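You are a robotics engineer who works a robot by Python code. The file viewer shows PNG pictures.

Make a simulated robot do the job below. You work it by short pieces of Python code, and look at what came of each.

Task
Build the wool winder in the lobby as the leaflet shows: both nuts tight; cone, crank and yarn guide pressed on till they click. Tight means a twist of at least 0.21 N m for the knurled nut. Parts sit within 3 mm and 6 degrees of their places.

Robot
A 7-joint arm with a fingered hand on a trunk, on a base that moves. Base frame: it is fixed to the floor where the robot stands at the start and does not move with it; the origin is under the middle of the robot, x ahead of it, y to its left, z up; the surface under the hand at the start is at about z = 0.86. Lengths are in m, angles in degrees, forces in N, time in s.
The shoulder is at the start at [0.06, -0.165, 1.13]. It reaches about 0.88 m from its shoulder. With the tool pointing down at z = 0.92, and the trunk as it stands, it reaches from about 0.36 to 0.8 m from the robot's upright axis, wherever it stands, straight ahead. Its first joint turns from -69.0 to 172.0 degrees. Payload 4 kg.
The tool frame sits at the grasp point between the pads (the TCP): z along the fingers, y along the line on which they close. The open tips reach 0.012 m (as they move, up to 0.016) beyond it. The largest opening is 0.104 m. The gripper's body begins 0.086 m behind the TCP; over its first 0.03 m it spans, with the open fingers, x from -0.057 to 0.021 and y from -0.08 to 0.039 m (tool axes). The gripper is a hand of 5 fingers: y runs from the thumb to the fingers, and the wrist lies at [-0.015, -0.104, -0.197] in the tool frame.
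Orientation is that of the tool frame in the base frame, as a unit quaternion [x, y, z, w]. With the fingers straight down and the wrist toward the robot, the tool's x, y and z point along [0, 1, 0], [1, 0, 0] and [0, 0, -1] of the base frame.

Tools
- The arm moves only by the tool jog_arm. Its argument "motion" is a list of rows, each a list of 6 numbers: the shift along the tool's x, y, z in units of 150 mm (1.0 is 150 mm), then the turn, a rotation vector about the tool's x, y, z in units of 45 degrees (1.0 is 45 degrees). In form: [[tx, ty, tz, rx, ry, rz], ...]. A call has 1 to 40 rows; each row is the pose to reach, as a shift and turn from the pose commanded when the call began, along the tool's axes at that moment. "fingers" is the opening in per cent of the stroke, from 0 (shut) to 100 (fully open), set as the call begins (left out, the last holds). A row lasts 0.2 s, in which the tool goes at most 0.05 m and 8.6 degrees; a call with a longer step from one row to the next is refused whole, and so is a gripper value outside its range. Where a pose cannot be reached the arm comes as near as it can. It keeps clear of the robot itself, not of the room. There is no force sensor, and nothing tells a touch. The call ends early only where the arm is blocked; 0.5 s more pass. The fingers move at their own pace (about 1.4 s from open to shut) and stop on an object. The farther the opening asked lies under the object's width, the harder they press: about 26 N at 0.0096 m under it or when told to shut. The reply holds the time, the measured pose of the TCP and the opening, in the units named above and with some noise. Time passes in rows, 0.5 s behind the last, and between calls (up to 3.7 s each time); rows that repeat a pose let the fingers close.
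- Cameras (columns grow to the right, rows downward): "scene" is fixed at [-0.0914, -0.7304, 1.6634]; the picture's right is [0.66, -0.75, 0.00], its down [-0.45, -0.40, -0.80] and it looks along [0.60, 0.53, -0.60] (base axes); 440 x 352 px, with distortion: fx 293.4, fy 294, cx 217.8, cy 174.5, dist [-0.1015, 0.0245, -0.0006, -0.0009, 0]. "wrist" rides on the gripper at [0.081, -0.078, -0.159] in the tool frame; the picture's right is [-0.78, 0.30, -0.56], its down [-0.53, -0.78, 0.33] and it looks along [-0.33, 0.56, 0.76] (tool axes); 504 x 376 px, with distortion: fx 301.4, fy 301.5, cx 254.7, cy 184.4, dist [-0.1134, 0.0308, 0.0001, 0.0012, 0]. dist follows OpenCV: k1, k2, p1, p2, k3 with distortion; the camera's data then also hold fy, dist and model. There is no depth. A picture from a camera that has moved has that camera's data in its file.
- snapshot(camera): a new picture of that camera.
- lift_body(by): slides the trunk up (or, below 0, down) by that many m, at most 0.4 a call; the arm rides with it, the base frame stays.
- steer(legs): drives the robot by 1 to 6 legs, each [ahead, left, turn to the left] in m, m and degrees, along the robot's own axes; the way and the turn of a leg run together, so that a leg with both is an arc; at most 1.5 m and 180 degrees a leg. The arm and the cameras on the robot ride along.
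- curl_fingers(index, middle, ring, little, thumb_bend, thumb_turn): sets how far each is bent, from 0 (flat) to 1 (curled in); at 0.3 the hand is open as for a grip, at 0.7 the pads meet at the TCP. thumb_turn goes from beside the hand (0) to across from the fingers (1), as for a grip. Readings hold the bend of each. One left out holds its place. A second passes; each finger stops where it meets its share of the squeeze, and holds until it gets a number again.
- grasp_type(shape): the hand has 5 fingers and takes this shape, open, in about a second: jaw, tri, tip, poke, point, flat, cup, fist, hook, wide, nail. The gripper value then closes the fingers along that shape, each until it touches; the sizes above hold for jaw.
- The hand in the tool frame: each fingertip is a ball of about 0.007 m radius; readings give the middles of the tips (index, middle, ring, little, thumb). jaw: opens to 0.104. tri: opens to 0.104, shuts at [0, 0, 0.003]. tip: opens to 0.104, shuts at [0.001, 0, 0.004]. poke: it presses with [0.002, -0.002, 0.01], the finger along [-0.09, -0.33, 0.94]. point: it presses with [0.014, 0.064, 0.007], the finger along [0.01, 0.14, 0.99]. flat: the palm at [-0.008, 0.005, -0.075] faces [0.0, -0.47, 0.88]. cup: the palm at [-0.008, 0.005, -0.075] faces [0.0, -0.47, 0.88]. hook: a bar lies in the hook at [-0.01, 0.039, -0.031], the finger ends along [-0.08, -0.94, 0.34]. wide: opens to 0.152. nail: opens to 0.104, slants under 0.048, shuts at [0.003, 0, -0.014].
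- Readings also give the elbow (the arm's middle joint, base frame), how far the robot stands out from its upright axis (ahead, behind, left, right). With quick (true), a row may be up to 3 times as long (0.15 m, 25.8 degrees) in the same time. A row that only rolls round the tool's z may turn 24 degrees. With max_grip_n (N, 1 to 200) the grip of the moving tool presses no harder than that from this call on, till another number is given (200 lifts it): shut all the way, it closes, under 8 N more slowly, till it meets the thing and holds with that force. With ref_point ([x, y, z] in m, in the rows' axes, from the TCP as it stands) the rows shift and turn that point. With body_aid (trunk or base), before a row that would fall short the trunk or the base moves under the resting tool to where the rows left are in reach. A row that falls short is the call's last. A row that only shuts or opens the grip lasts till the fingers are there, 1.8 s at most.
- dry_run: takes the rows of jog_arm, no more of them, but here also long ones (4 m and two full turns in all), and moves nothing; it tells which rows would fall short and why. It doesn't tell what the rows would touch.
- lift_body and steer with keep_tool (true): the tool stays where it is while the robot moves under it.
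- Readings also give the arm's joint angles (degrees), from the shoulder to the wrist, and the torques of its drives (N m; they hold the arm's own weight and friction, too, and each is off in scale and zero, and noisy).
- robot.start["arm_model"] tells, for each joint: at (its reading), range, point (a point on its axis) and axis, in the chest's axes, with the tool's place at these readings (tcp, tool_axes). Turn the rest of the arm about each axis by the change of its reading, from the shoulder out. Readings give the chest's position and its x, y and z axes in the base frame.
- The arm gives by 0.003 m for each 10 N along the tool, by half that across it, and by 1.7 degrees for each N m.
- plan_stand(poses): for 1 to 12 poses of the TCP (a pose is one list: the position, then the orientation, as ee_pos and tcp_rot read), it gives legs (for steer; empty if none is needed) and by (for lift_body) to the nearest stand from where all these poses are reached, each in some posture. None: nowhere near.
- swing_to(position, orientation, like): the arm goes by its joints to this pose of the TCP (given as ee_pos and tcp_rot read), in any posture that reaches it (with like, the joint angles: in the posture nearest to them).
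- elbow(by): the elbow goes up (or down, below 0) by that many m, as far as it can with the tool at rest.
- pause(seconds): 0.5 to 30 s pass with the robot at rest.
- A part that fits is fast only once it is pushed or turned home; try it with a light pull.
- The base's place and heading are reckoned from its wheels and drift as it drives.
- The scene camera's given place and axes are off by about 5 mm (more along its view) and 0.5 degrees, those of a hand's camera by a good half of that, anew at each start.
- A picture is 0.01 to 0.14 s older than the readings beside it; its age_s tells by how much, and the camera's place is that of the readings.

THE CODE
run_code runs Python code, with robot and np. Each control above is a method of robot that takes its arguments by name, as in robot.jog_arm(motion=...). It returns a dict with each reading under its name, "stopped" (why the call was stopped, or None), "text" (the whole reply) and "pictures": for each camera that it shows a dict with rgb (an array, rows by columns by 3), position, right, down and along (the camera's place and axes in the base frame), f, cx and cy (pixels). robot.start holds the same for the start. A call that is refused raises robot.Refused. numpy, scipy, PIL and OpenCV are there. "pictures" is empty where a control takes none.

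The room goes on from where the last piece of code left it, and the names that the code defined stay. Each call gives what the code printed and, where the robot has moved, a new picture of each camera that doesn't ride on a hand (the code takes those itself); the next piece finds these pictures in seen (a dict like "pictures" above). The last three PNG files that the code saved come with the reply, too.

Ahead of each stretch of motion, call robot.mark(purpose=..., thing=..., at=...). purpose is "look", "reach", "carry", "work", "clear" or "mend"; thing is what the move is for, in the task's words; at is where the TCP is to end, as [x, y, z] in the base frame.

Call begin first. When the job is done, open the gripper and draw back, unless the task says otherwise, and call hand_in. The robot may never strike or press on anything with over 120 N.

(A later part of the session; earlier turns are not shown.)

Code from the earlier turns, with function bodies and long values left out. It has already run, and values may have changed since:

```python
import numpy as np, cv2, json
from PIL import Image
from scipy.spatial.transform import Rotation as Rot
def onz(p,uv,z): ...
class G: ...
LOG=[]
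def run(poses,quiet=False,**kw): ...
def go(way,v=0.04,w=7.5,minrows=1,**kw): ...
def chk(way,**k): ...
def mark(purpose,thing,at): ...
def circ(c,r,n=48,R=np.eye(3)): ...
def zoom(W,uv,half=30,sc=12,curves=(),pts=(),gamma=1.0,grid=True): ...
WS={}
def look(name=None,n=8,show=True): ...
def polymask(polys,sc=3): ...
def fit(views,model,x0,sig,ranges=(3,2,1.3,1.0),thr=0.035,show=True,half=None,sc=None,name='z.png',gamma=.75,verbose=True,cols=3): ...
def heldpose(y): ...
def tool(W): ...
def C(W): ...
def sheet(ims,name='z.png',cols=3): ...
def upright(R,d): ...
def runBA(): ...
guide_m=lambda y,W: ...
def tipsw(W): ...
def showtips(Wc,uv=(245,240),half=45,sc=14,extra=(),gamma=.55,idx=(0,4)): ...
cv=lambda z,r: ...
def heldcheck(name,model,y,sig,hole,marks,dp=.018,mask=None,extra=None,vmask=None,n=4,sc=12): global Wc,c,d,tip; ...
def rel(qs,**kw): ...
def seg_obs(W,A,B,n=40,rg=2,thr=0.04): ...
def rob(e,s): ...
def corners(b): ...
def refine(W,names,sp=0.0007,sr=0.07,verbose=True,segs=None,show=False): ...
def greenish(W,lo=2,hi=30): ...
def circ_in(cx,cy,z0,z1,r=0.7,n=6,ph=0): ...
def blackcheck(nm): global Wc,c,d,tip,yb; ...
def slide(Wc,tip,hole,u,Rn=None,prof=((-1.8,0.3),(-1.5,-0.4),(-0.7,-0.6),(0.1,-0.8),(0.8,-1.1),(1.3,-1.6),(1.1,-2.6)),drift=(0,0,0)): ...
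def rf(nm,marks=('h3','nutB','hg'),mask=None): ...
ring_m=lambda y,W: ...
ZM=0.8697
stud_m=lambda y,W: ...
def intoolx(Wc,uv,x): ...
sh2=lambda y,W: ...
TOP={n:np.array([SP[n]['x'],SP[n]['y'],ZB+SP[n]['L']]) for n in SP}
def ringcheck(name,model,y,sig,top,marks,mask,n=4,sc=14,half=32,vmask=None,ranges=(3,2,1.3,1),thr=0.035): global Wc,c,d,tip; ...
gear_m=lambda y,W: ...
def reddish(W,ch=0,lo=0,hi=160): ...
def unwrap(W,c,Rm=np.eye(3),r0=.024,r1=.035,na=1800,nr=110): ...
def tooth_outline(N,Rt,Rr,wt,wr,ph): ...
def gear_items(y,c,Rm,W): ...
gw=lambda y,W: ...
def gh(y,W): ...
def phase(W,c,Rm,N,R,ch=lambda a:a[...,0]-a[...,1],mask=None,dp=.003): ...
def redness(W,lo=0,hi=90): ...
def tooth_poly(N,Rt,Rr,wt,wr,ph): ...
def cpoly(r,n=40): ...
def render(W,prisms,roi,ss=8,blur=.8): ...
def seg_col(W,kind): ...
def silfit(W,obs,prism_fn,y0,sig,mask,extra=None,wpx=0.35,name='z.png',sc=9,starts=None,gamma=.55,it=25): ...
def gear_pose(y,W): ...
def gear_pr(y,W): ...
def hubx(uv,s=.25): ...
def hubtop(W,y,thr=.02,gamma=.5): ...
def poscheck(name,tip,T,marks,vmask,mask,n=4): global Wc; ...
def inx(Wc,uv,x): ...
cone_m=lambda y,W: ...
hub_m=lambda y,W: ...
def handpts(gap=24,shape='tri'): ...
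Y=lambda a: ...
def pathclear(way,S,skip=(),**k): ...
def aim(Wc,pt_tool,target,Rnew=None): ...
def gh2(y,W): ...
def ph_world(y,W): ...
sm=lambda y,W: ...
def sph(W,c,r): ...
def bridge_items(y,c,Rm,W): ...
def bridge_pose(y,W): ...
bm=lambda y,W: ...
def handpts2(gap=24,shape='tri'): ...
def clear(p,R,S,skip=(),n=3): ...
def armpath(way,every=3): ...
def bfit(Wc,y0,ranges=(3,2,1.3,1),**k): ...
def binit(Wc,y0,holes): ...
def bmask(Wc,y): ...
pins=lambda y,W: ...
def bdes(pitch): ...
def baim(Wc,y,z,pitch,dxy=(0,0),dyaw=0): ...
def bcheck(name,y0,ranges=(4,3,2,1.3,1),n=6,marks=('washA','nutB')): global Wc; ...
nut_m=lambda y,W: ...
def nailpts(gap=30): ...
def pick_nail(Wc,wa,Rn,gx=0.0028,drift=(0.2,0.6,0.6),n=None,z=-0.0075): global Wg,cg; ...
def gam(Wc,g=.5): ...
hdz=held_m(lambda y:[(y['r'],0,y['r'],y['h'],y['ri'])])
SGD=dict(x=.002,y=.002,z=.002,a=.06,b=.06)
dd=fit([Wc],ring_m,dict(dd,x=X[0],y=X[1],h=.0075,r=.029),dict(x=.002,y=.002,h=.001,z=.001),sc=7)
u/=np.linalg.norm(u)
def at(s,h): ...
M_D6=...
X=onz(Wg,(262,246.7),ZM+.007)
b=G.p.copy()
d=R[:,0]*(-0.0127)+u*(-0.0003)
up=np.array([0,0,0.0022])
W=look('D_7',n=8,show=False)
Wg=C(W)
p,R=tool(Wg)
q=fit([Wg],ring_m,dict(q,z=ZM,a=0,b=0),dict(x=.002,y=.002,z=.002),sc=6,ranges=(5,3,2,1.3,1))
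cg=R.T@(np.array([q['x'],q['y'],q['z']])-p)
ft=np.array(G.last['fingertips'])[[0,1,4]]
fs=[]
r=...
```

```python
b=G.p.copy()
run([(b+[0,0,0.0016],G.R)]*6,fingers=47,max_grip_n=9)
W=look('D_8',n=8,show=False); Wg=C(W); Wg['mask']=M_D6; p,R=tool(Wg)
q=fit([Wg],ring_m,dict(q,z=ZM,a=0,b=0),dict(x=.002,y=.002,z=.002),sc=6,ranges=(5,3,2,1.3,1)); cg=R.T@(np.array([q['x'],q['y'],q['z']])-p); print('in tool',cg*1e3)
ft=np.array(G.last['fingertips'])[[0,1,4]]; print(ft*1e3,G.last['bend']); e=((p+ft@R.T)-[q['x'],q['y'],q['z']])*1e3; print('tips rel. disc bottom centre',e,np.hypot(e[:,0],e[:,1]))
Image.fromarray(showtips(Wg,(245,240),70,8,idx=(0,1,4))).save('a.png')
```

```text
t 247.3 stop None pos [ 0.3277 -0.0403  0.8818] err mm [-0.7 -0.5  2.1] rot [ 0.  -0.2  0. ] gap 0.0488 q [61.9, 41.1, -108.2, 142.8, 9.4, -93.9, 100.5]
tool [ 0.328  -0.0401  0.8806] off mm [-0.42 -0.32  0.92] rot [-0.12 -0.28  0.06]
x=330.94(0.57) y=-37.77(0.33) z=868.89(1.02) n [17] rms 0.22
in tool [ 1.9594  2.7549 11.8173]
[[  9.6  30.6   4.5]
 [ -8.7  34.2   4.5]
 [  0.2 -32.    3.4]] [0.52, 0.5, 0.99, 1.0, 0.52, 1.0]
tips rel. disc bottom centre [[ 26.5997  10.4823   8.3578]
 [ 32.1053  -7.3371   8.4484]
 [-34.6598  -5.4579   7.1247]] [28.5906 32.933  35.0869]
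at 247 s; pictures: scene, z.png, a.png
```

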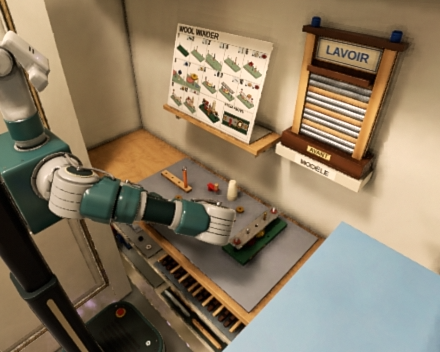

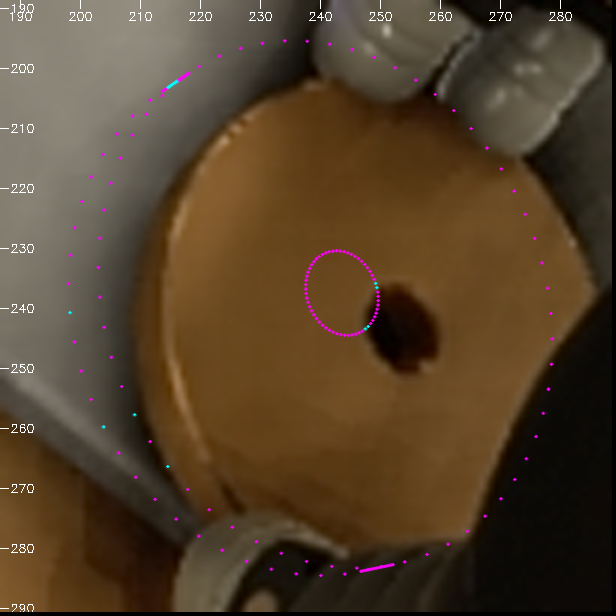

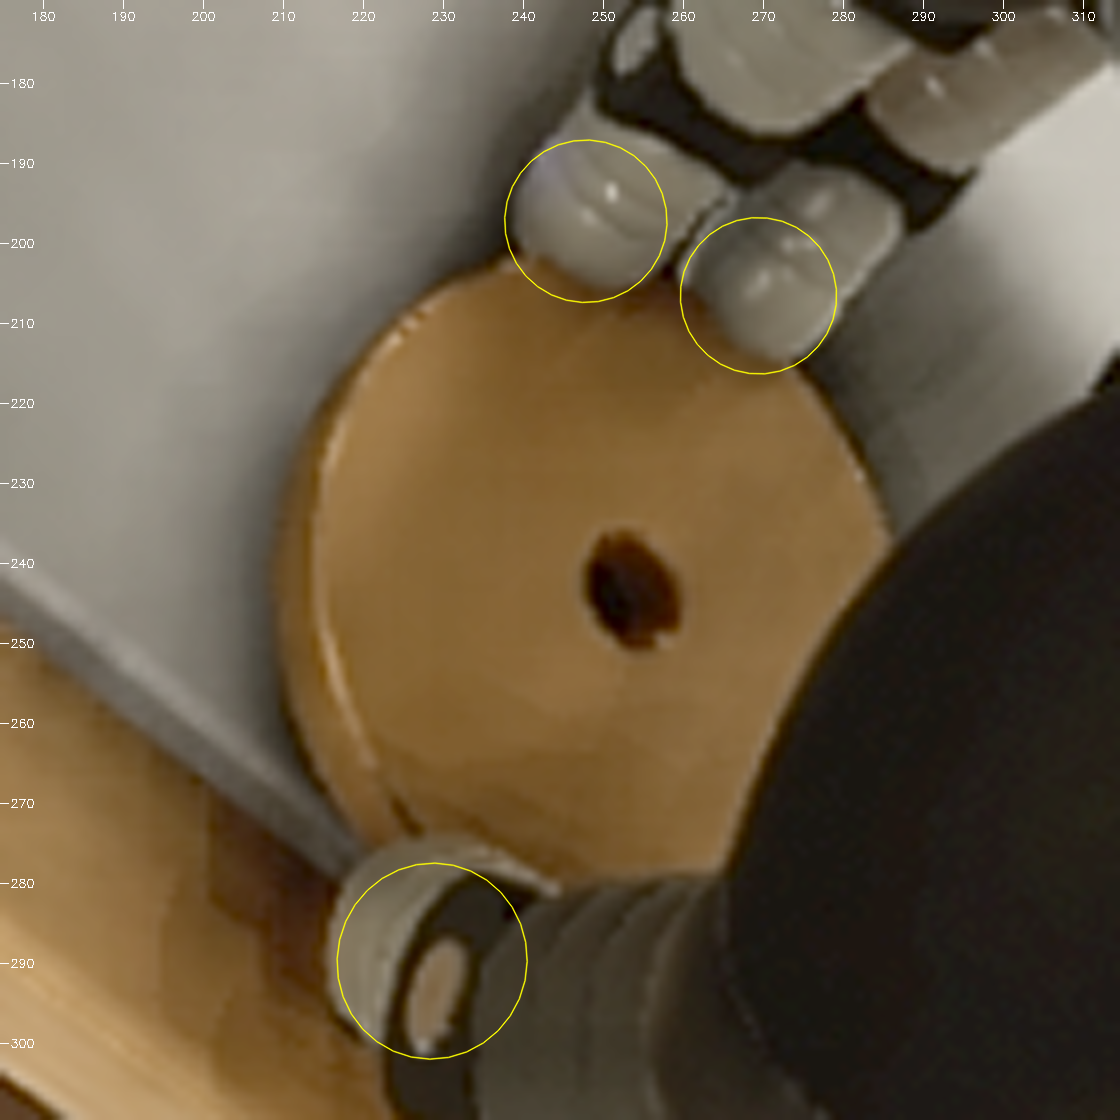

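```python
X=onz(Wg,(253.6,243.5),ZM+.007)
q=fit([Wg],ring_m,dict(q,x=X[0],y=X[1],z=ZM,a=0,b=0),dict(x=.002,y=.002,z=.002,a=.03,b=.03),sc=6); cg=R.T@(np.array([q['x'],q['y'],q['z']])-p); print('in tool',cg*1e3)
e=((p+ft@R.T)-[q['x'],q['y'],q['z']])*1e3; print('tips rel. disc bottom centre',e,np.hypot(e[:,0],e[:,1]))
ims=[zoom(C(WS[k]),(258,205),26,12,gamma=.55) for k in ('D_3','D_6','D_8')]+[zoom(C(WS[k]),(232,280),26,12,gamma=.55) for k in ('D_3','D_6','D_8')]
sheet(ims,'a.png',3)
```

```text
x=330.42(0.41) y=-45.46(0.23) z=870.79(0.59) a=-25.02(11.05) b=14.68(11.97) n [86] rms 0.34
in tool [-5.6328  1.4983  9.8512]
tips rel. disc bottom centre [[ 27.1202  18.1765   6.4568]
 [ 32.6258   0.3572   6.5475]
 [-34.1392   2.2363   5.2238]] [32.648  32.6278 34.2124]
at 247 s; pictures: z.png, a.png
```

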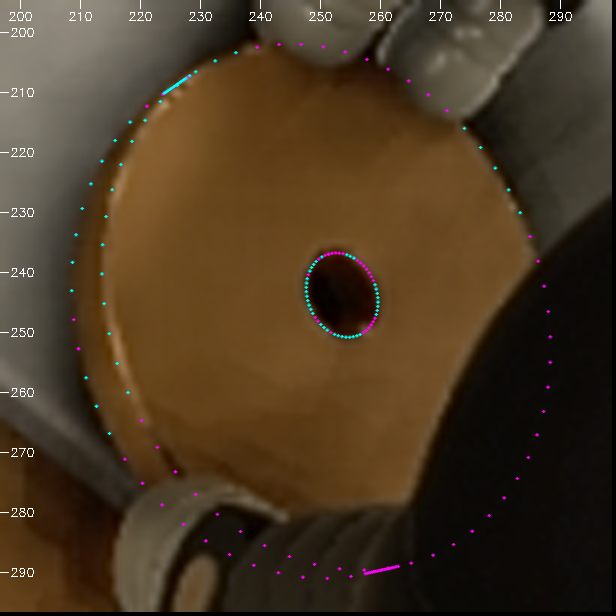

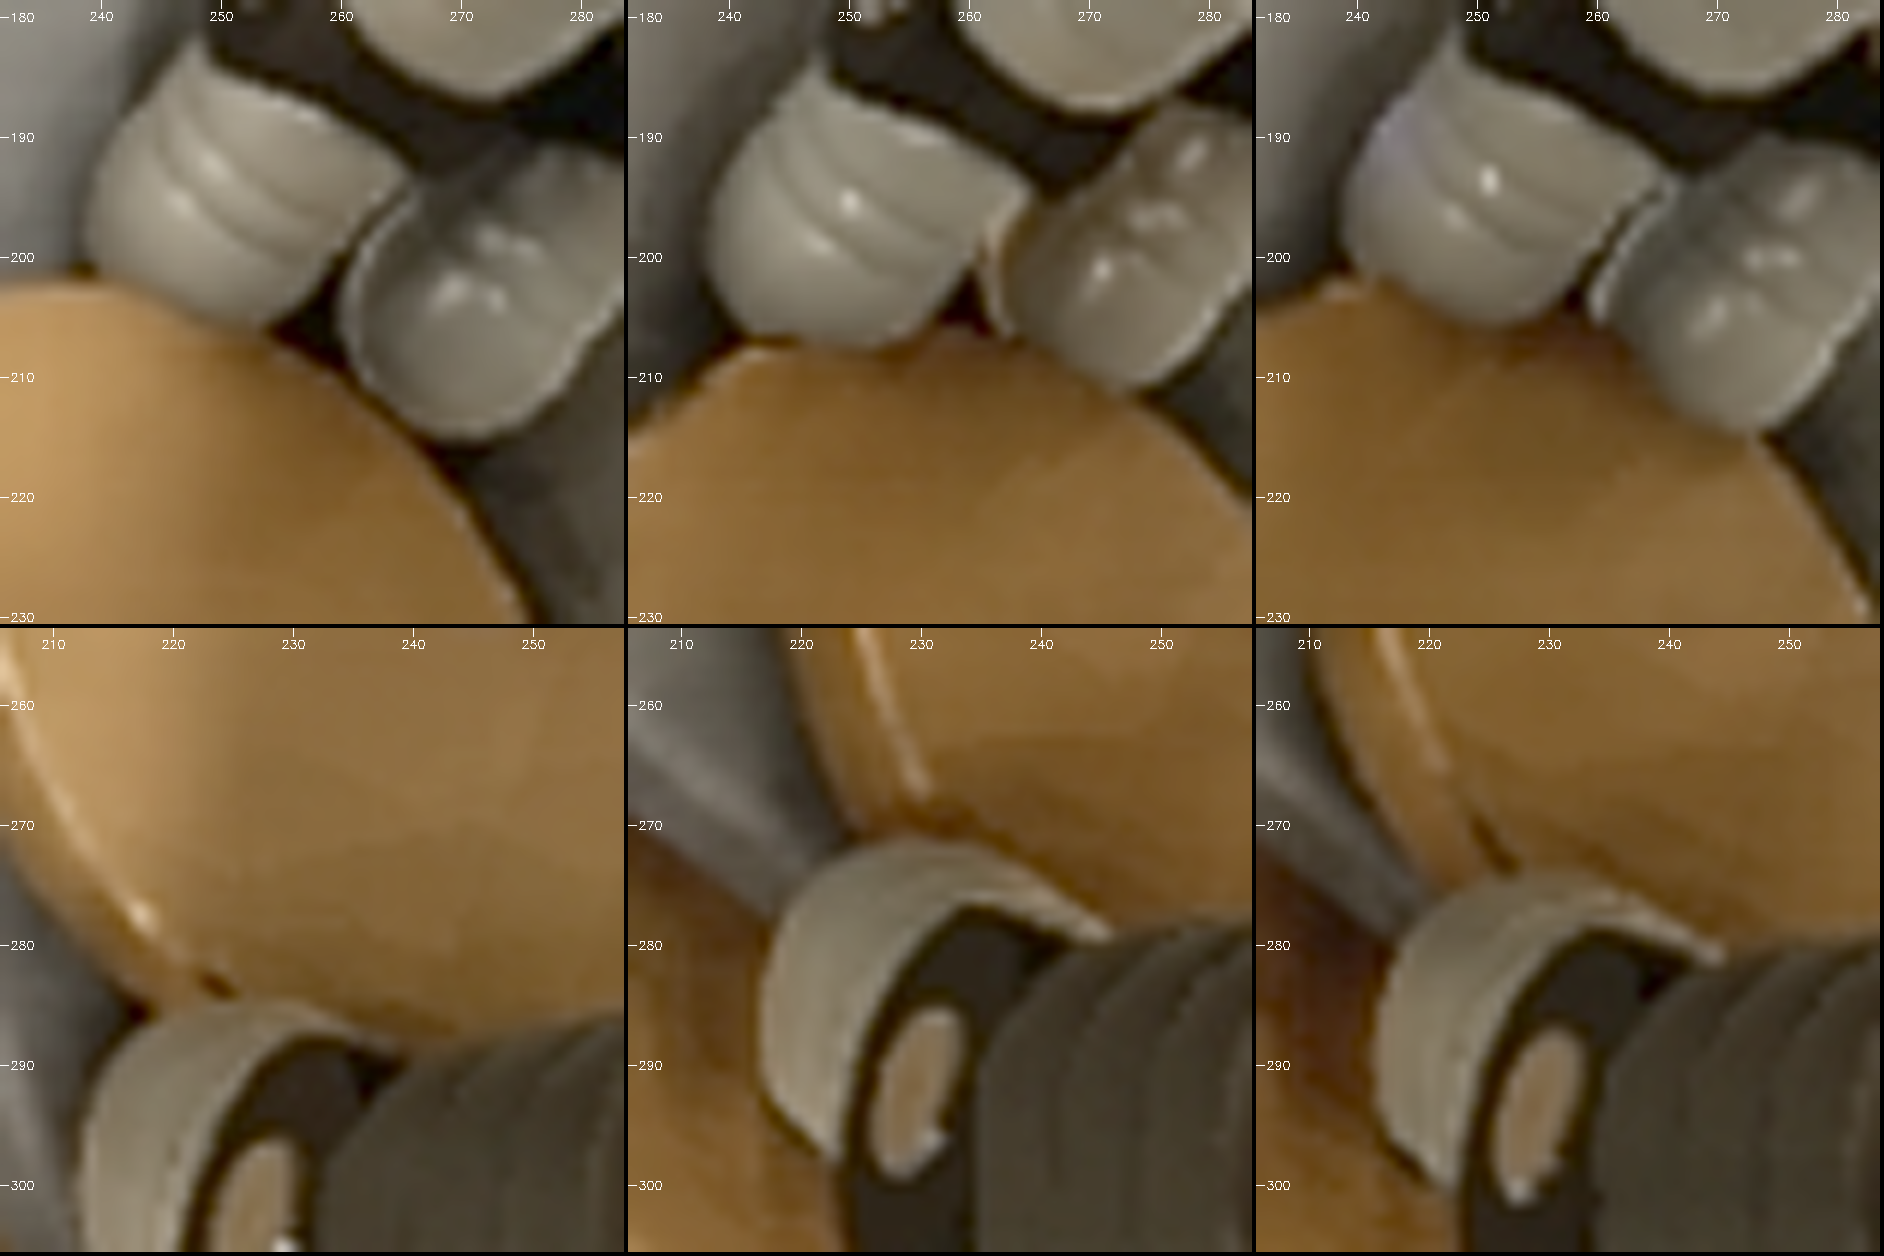

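```python
mark('carry','wooden disc',(0.552,-0.379,0.940))
rel([(0,0,2),(0,0,4),(0,0,7),(0,0,10),(0,0,13)])
W=look('D_9',n=8,show=True); Wg=C(W); Wg['mask']=M_D6
print(np.array(G.last['fingertips'])[[0,1,4]]*1e3)
yd=dict(x=-.0056,y=.0015,z=.010,a=0,b=0,r=.029,h=.007,ri=.0046)
y=fit([Wg],hdz,yd,SGD,sc=7,ranges=(4,3,2,1.3,1))
```

```text
t 248.9 stop None pos [ 0.3294 -0.039   0.8917] err mm [ 1.   0.8 -1. ] rot [-0.  -0.3  0.2] gap 0.049 q [62.7, 41.0, -106.7, 143.9, 11.5, -94.9, 99.9]
tool [ 0.329  -0.0383  0.8929] off mm [0.58 1.48 0.24] rot [-0.17 -0.13  0.08]
[[  8.8  30.1   4.1]
 [ -8.7  34.2   4.5]
 [  0.5 -33.6   2.4]]
x=-4.72(0.28) y=-0.01(0.36) z=8.59(0.59) a=54.24(13.28) b=-11.44(11.30) n [92] rms 0.39
at 249 s; pictures: scene, w.png, z.png
```

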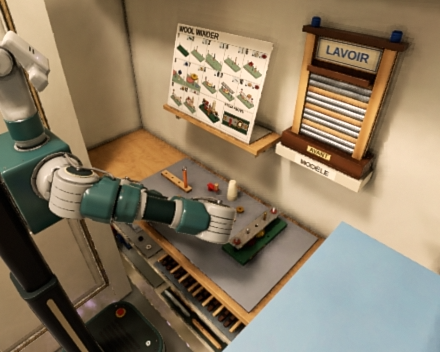

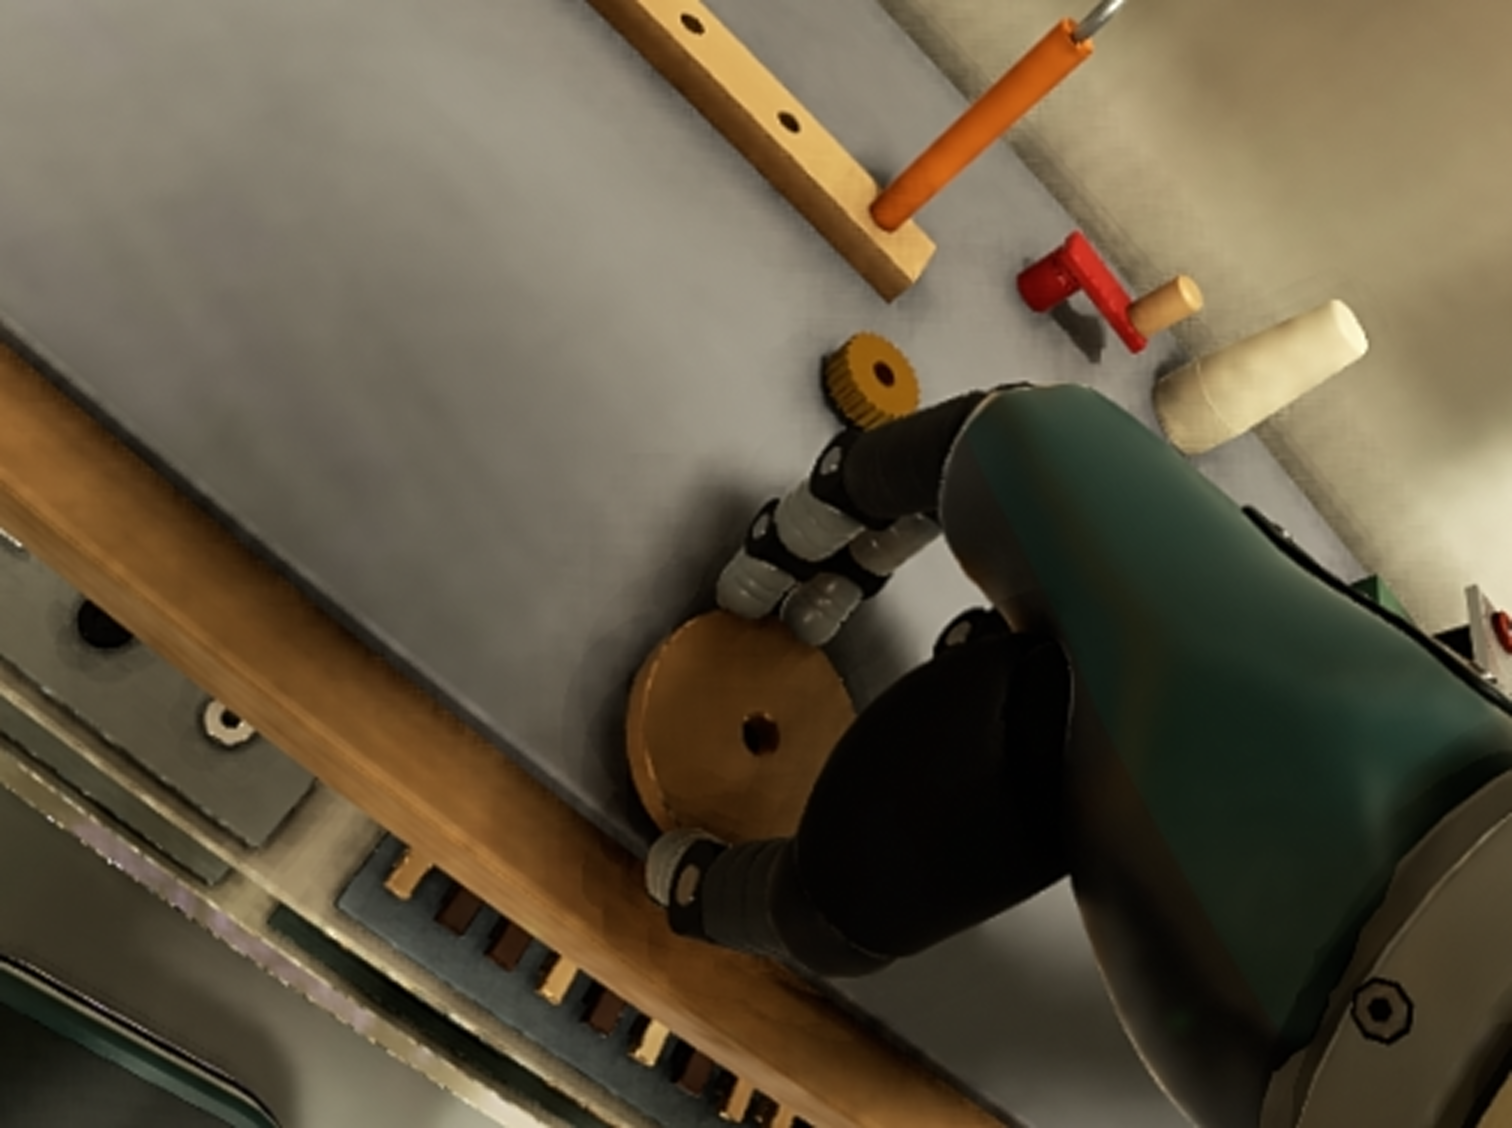

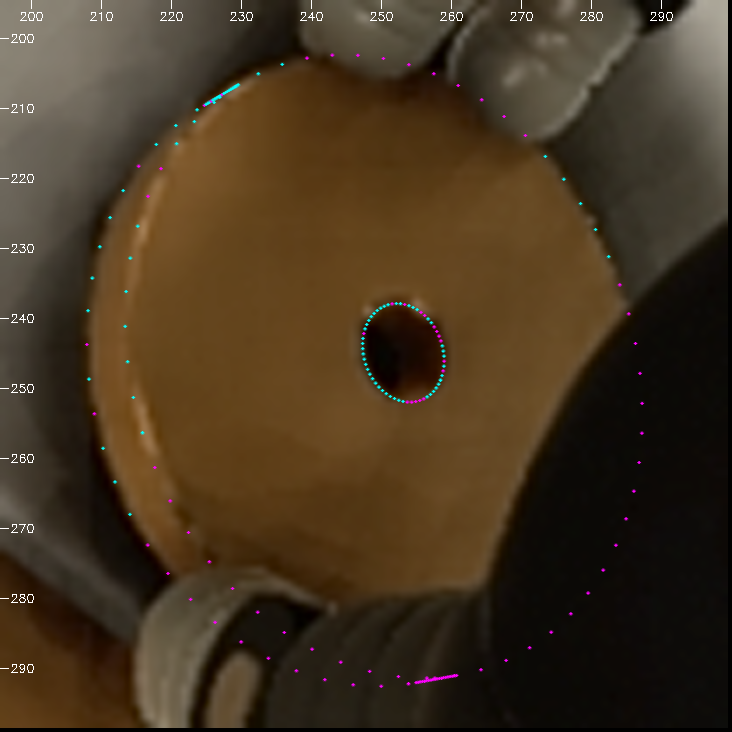

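```python
yd=y; cd,ddir=heldpose(yd); print(cd,ddir)
RT=upright(Y(35),ddir*np.array([.7,.7,1])/np.linalg.norm(ddir*np.array([.7,.7,1])))
T=np.array(TOP['brass']); off=np.array([-0.0006,0.0014,0.0006])
pe=T+[0,0,.005]-RT@cd-off
Rm1=Rot.from_rotvec(.25*Rot.from_matrix(RT@G.R.T).as_rotvec()).as_matrix()@G.R
Rm2=Rot.from_rotvec(.7*Rot.from_matrix(RT@G.R.T).as_rotvec()).as_matrix()@G.R
way=[(np.array([0.385,-0.085,0.908]),Rm1),(np.array([0.48,-0.24,0.962]),Rm2),(pe+[-0.012,0.025,0.005],G.rfix.T@RT),(pe,G.rfix.T@RT)]
SD=np.vstack([handpts2(56),[[*(cd+[.026*np.cos(a),.026*np.sin(a),-.0035]),.004] for a in np.linspace(0,6.28,24)]])
pathclear(way,SD); chk(way,v=0.035); armpath(way)
```

```text
[-0.0047 -0.      0.0086] [ 0.0114 -0.0542  0.9985]
[(8.8, 'brass'), (28.9, 'studF'), (33.2, 'br3'), (34.8, 'black'), (34.9, 'br2'), (36.0, 'br4'), (37.5, 'steel')]
13 every row is in reach

[  60.   47. -101.  143.   13.  -88.   92.] 0.0 elbow [ 0.27 -0.4   1.12] wrist [ 0.24 -0.08  1.09]
[ 61.  67. -86. 136.  31. -61.  64.] 0.0 elbow [ 0.19 -0.47  1.17] wrist [ 0.32 -0.18  1.12]
[ 64.  79. -78. 122.  61. -45.  27.] 0.0 elbow [ 0.14 -0.49  1.21] wrist [ 0.38 -0.29  1.15]
[ 63.  79. -71. 100.  94. -45. -17.] 0.0 elbow [ 0.14 -0.49  1.21] wrist [ 0.44 -0.4   1.17]
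[ 60.  76. -66.  88. 103. -50. -33.] 0.0 elbow [ 0.15 -0.49  1.2 ]
at 249 s; pictures: scene
```

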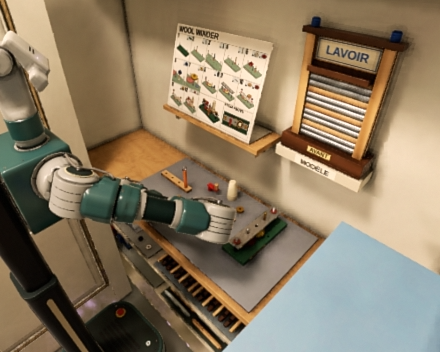

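```python
go(way,v=0.033)
```

```text
t 252.2 stop None pos [ 0.5475 -0.3755  0.9741] err mm [-1.9  1.1  1.8] rot [-0.1 -0.  -0.2] gap 0.0488 q [87.4, 77.8, -99.1, 89.9, 109.3, -42.9, -33.1]
at 252 s; pictures: scene
```

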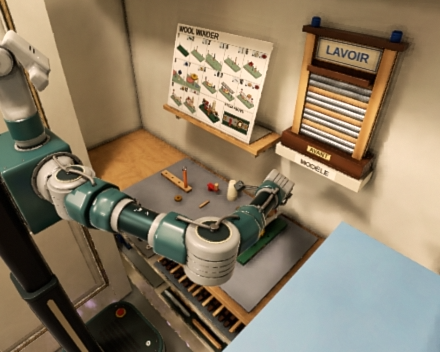

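```python
W=look('D_10',n=8); Wg=C(W); Wg['mask']=M_D6
y=fit([Wg],hdz,yd,SGD,sc=7,ranges=(4,3,2,1.3,1))
```

```text
tool [ 0.5483 -0.3763  0.9737] off mm [-1.05  0.22  1.32] rot [-0.2  -0.15 -0.18]
x=-5.27(0.28) y=0.78(0.41) z=10.87(0.65) a=51.41(15.88) b=-24.10(9.90) n [91] rms 0.32
at 252 s; pictures: w.png, z.png
```

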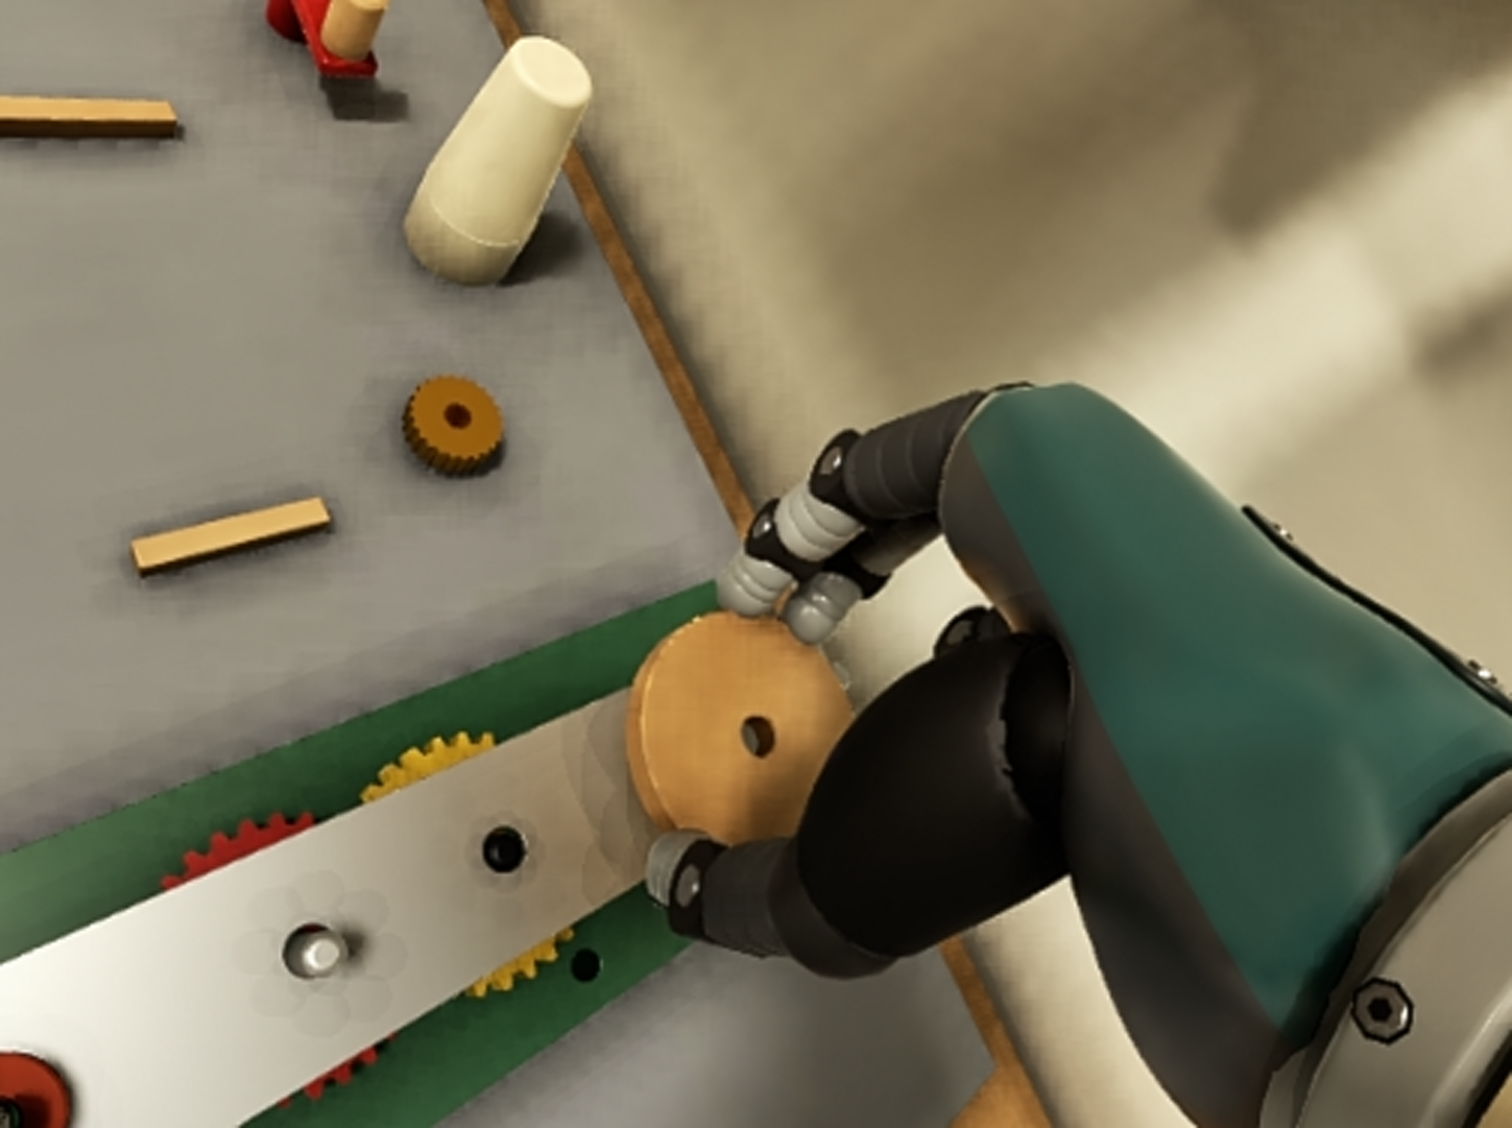

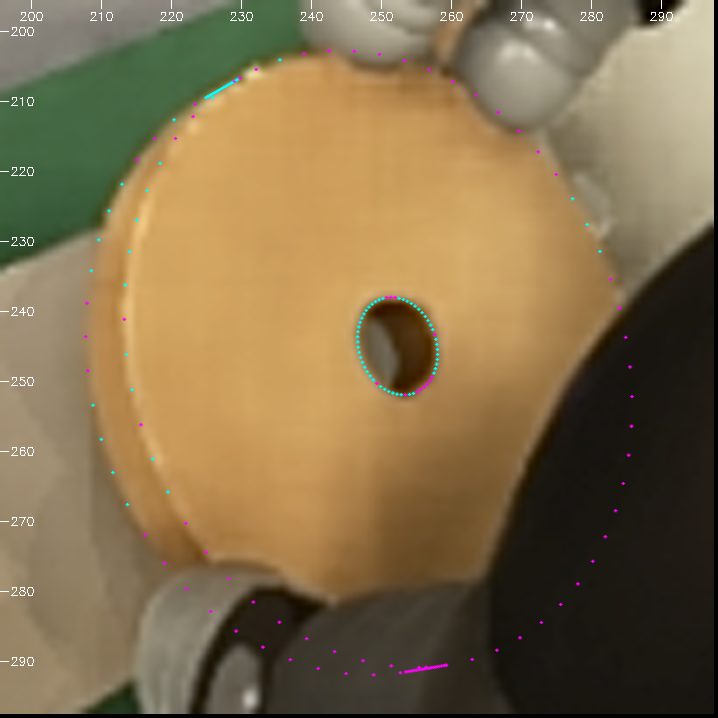

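```python
hp=[[(620,700),(715,600),(715,560),(830,430),(1000,380),(1090,380),(1512,680),(1512,1128),(1170,1128),(1070,900),(850,990),(645,920),(625,780)]]
vm=polymask(hp+[[(0,950),(150,870),(440,725),(630,680),(660,880),(560,950),(330,1110),(240,1128),(0,1128)]])
W['mask']=vm; Wc=refine(W,['nutB','hg']); Wc['mask']=M_D6
p,R=tool(Wc)
ims=[]
for hh in (.007,.008):
    y=fit([Wc],hdz,dict(yd,x=-.005,y=.0004,z=.0102,h=hh),dict(x=.0008,y=.0008,z=.001,a=.06,b=.06),sc=7,name=None); ims+=G.ims
    cd,ddir=heldpose(y); print('tip-T',(p+R@cd-T)*1e3,'axis',R@ddir)
ims.append(zoom(Wc,(140,300),45,8,[circ(TOP['steel'],.003),circ(TOP['black'],.003)],gamma=.6))
sheet(ims,'a.png')
```

```text
refine d [ 0.98  0.36 -0.53  0.02 -0.03  0.01] sd [0.3  0.29 0.25] {'nutB': [0.1, 0.1], 'hg': [0.1, 0.1]} [(29, -0.04), (10, 0.11)]
x=-5.27(0.22) y=0.77(0.31) z=10.83(0.51) a=50.33(12.81) b=-21.70(9.61) n [97] rms 0.32
tip-T [ 1.6733 -0.7412  3.0571] axis [-0.0156  0.0026 -0.9999]
x=-5.01(0.23) y=0.30(0.34) z=11.16(0.55) a=58.08(13.38) b=-18.73(9.93) n [84] rms 0.33
tip-T [ 1.1474 -0.7985  2.7057] axis [-0.0203 -0.0042 -0.9998]
at 252 s; pictures: a.png
```

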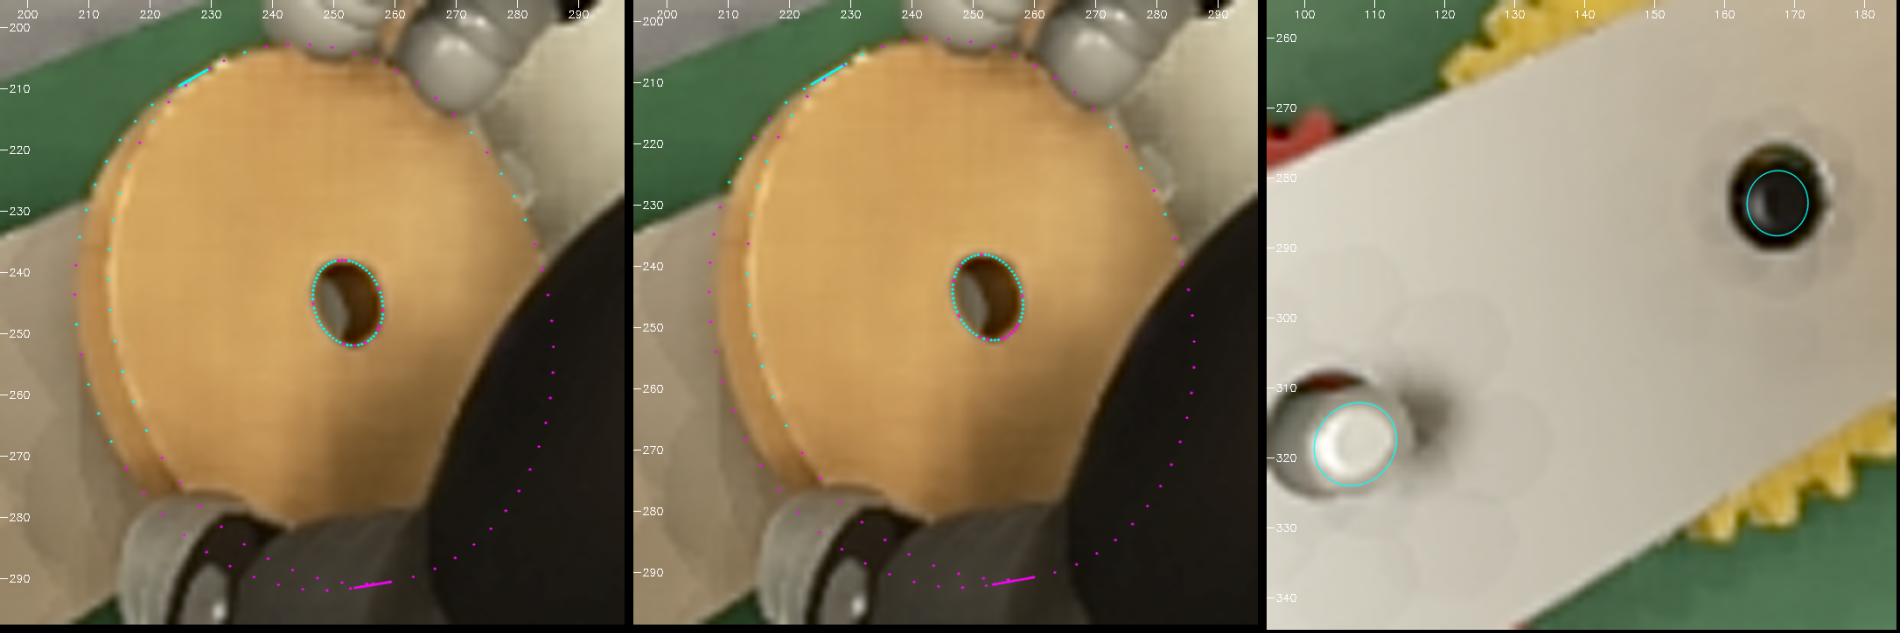

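```python
yd=dict(y,h=.0075,x=-.005,y=.0004,z=.0108); cd,ddir=heldpose(yd)
ws=[aim(Wc,cd,T+np.array([0,0,z])*1e-3) for z in (1.8,0.3,-1.8,-4.2)]
run(ws)
Wc=poscheck('D_11',cd,T,['nutB','hg'],vm,M_D6,n=6)
y=fit([Wc],hdz,yd,SGD,sc=7,name=None)
im=zoom(Wc,(252,245),20,16,[circ(TOP['brass'],.003)],gamma=.6)
sheet([im]+G.ims,'a.png')
```

```text
t 253.3 stop None pos [ 0.547  -0.3757  0.9662] err mm [-1.2  0.1  1.1] rot [-0.2 -0.1  0.1] gap 0.0488 q [86.4, 77.7, -99.2, 89.8, 109.9, -42.1, -34.2]
tool [ 0.5474 -0.3759  0.9661] off mm [-0.79 -0.1   1.04] rot [-0.29 -0.16  0.19]
refine d [ 0.29  0.39 -0.46  0.02 -0.01  0.04] sd [0.29 0.28 0.24] {'nutB': [-0.0, -0.0], 'hg': [0.1, 0.1]} [(29, 0.02), (12, 0.1)]
p [ 547.71 -375.4   965.66] off [-0.47  0.42  0.58] tip-T [-0.47 -0.23 -4.46]
x=-6.72(0.27) y=1.51(0.38) z=10.60(0.61) a=78.65(14.98) b=5.33(12.58) n [92] rms 0.41
at 253 s; pictures: scene, a.png
```

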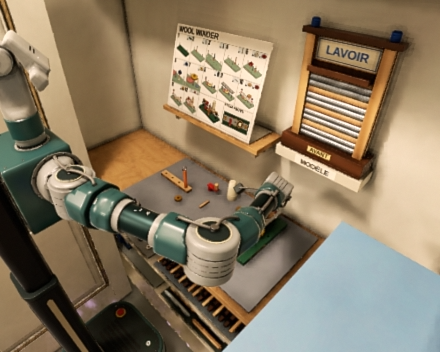

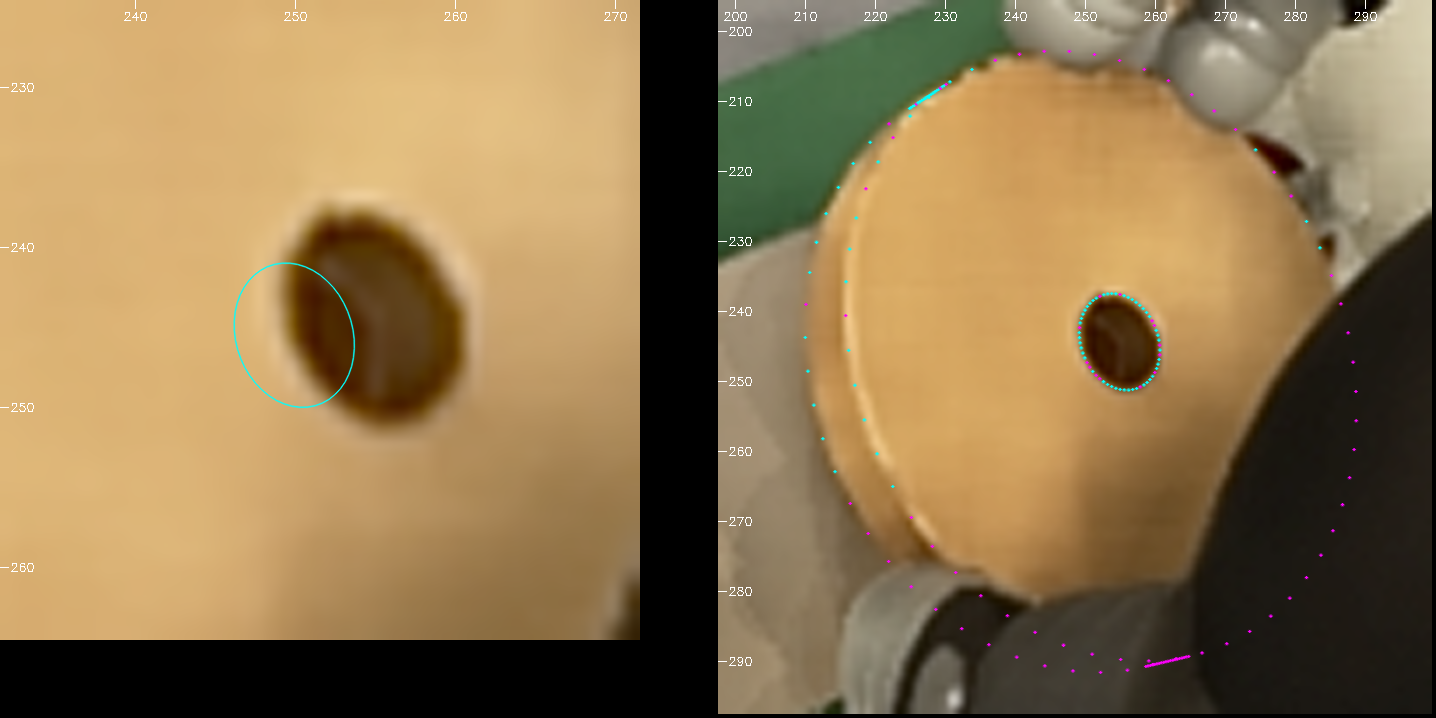

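```python
W=look('D_11',n=16,show=False); W['mask']=vm; Wc=refine(W,['nutB','hg']); Wc['mask']=M_D6; p,R=tool(Wc)
ims=[zoom(C(WS['D_10']),(248,243),45,7,gamma=1.3),zoom(Wc,(248,243),45,7,gamma=1.3),zoom(Wc,(254,244),11,28,[circ(TOP['brass'],.003)],gamma=.45)]
for pr,sg in ((dict(x=-.005,y=.0004,z=.008,a=.1,b=-.02),dict(x=.0003,y=.0003,z=.003,a=.08,b=.08)),(dict(x=-.0067,y=.0015,z=.0108,a=.06,b=-.02),dict(x=.003,y=.003,z=.0003,a=.08,b=.08)),(dict(x=-.0058,y=.001,z=.0095,a=.08,b=-.01),dict(x=.003,y=.003,z=.003,a=.08,b=.08))):
    y=fit([Wc],hdz,dict(yd,**pr),sg,sc=7,name=None,thr=.02); ims+=G.ims
    c_,d_=heldpose(y); print('  tip-T',((p+R@c_-T)*1e3).round(1),'axis',(R@d_).round(3))
sheet(ims,'a.png',3)
print(np.array(G.last['fingertips'])[[0,1,4]]*1e3, np.array(WS['D_10']['tips'])[[0,1,4]]*1e3)
```

```text
tool [ 0.5474 -0.3759  0.9661] off mm [-0.79 -0.1   1.04] rot [-0.29 -0.16  0.19]
refine d [ 0.29  0.42 -0.44  0.02 -0.    0.03] sd [0.29 0.29 0.24] {'nutB': [-0.0, 0.0], 'hg': [0.1, 0.1]} [(31, 0.02), (12, 0.09)]
x=-5.77(0.17) y=0.13(0.23) z=8.23(0.39) a=104.86(11.61) b=12.60(10.12) n [86] rms 0.43
  tip-T [-0.4 -1.  -1.9] axis [-0.041 -0.058 -0.997]
x=-6.83(0.15) y=1.67(0.19) z=10.80(0.27) a=79.45(11.69) b=3.75(13.09) n [98] rms 0.37
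  tip-T [ 1.6 -1.  -4.4] axis [-0.025 -0.037 -0.999]
x=-6.82(0.27) y=1.67(0.36) z=10.86(0.59) a=78.43(14.27) b=0.73(14.04) n [95] rms 0.4
  tip-T [ 1.6 -1.  -4.4] axis [-0.026 -0.033 -0.999]
[[  8.8  30.1   4.1]
 [ -8.7  34.2   4.5]
 [  0.5 -33.6   2.4]] [[  8.8  30.1   4.1]
 [ -8.7  34.2   4.5]
 [  0.5 -33.6   2.4]]
at 253 s; pictures: a.png
```

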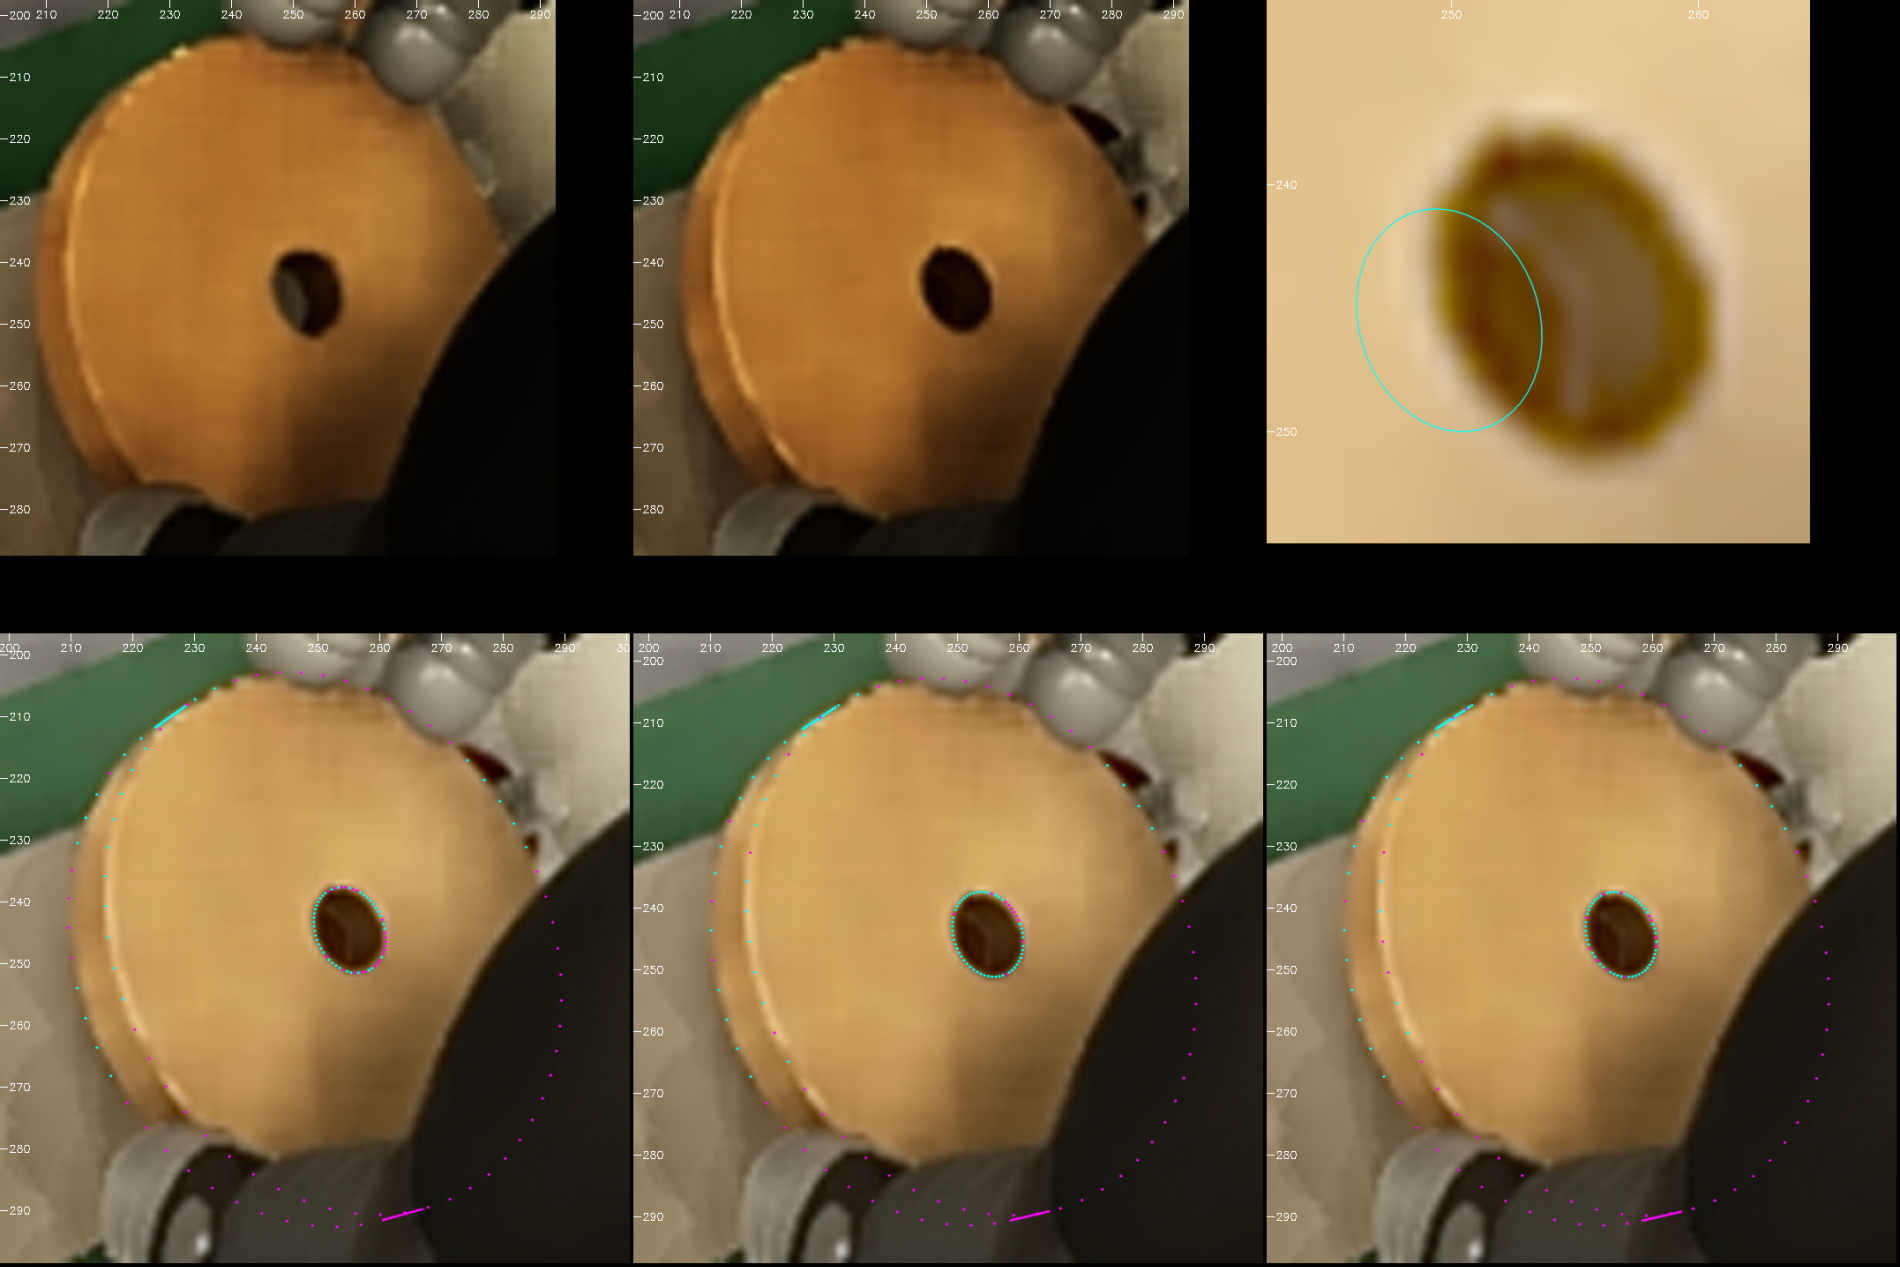

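```python
yd=dict(yd,x=-.0055,y=.0001,z=.008,a=.105,b=.012); cd,ddir=heldpose(yd)
rel([(0.8,1.1,0.3),(0.8,1.1,-0.6),(0.7,1.0,-2.2),(0.7,1.0,-4)])
Wc=poscheck('D_12',cd,T,['nutB','hg'],vm,M_D6,n=10); p,R=tool(Wc)
y=fit([Wc],hdz,yd,dict(x=.0004,y=.0004,z=.003,a=.08,b=.08),sc=7,name=None,thr=.02,ranges=(4,3,2,1.3,1))
c_,d_=heldpose(y); print('  tip-T',((p+R@c_-T)*1e3).round(1),'axis',(R@d_).round(3))
im=zoom(Wc,(254,244),14,22,[circ(TOP['brass'],.003)],gamma=.5)
sheet([im]+G.ims,'a.png')
```

```text
t 254.4 stop None pos [ 0.5487 -0.375   0.963 ] err mm [-0.2 -0.2  1.9] rot [-0.2 -0.1  0.1] gap 0.0488 q [85.9, 77.3, -99.2, 89.5, 110.0, -41.6, -34.3]
tool [ 0.5474 -0.3743  0.9624] off mm [-1.51  0.54  1.31] rot [-0.23 -0.11  0.23]
refine d [ 1.35 -0.01 -0.49  0.   -0.05  0.01] sd [0.29 0.28 0.24] {'nutB': [0.1, 0.1], 'hg': [0.1, 0.1]} [(30, -0.03), (12, 0.07)]
p [ 548.86 -374.26  962.  ] off [-0.02  0.56  0.92] tip-T [ 0.62  0.31 -5.34]
x=-6.03(0.19) y=0.08(0.25) z=9.00(0.42) a=138.76(13.11) b=20.13(10.13) n [96] rms 0.34
  tip-T [ 1.  -0.1 -6.3] axis [-0.064 -0.083 -0.994]
at 254 s; pictures: scene, a.png
```

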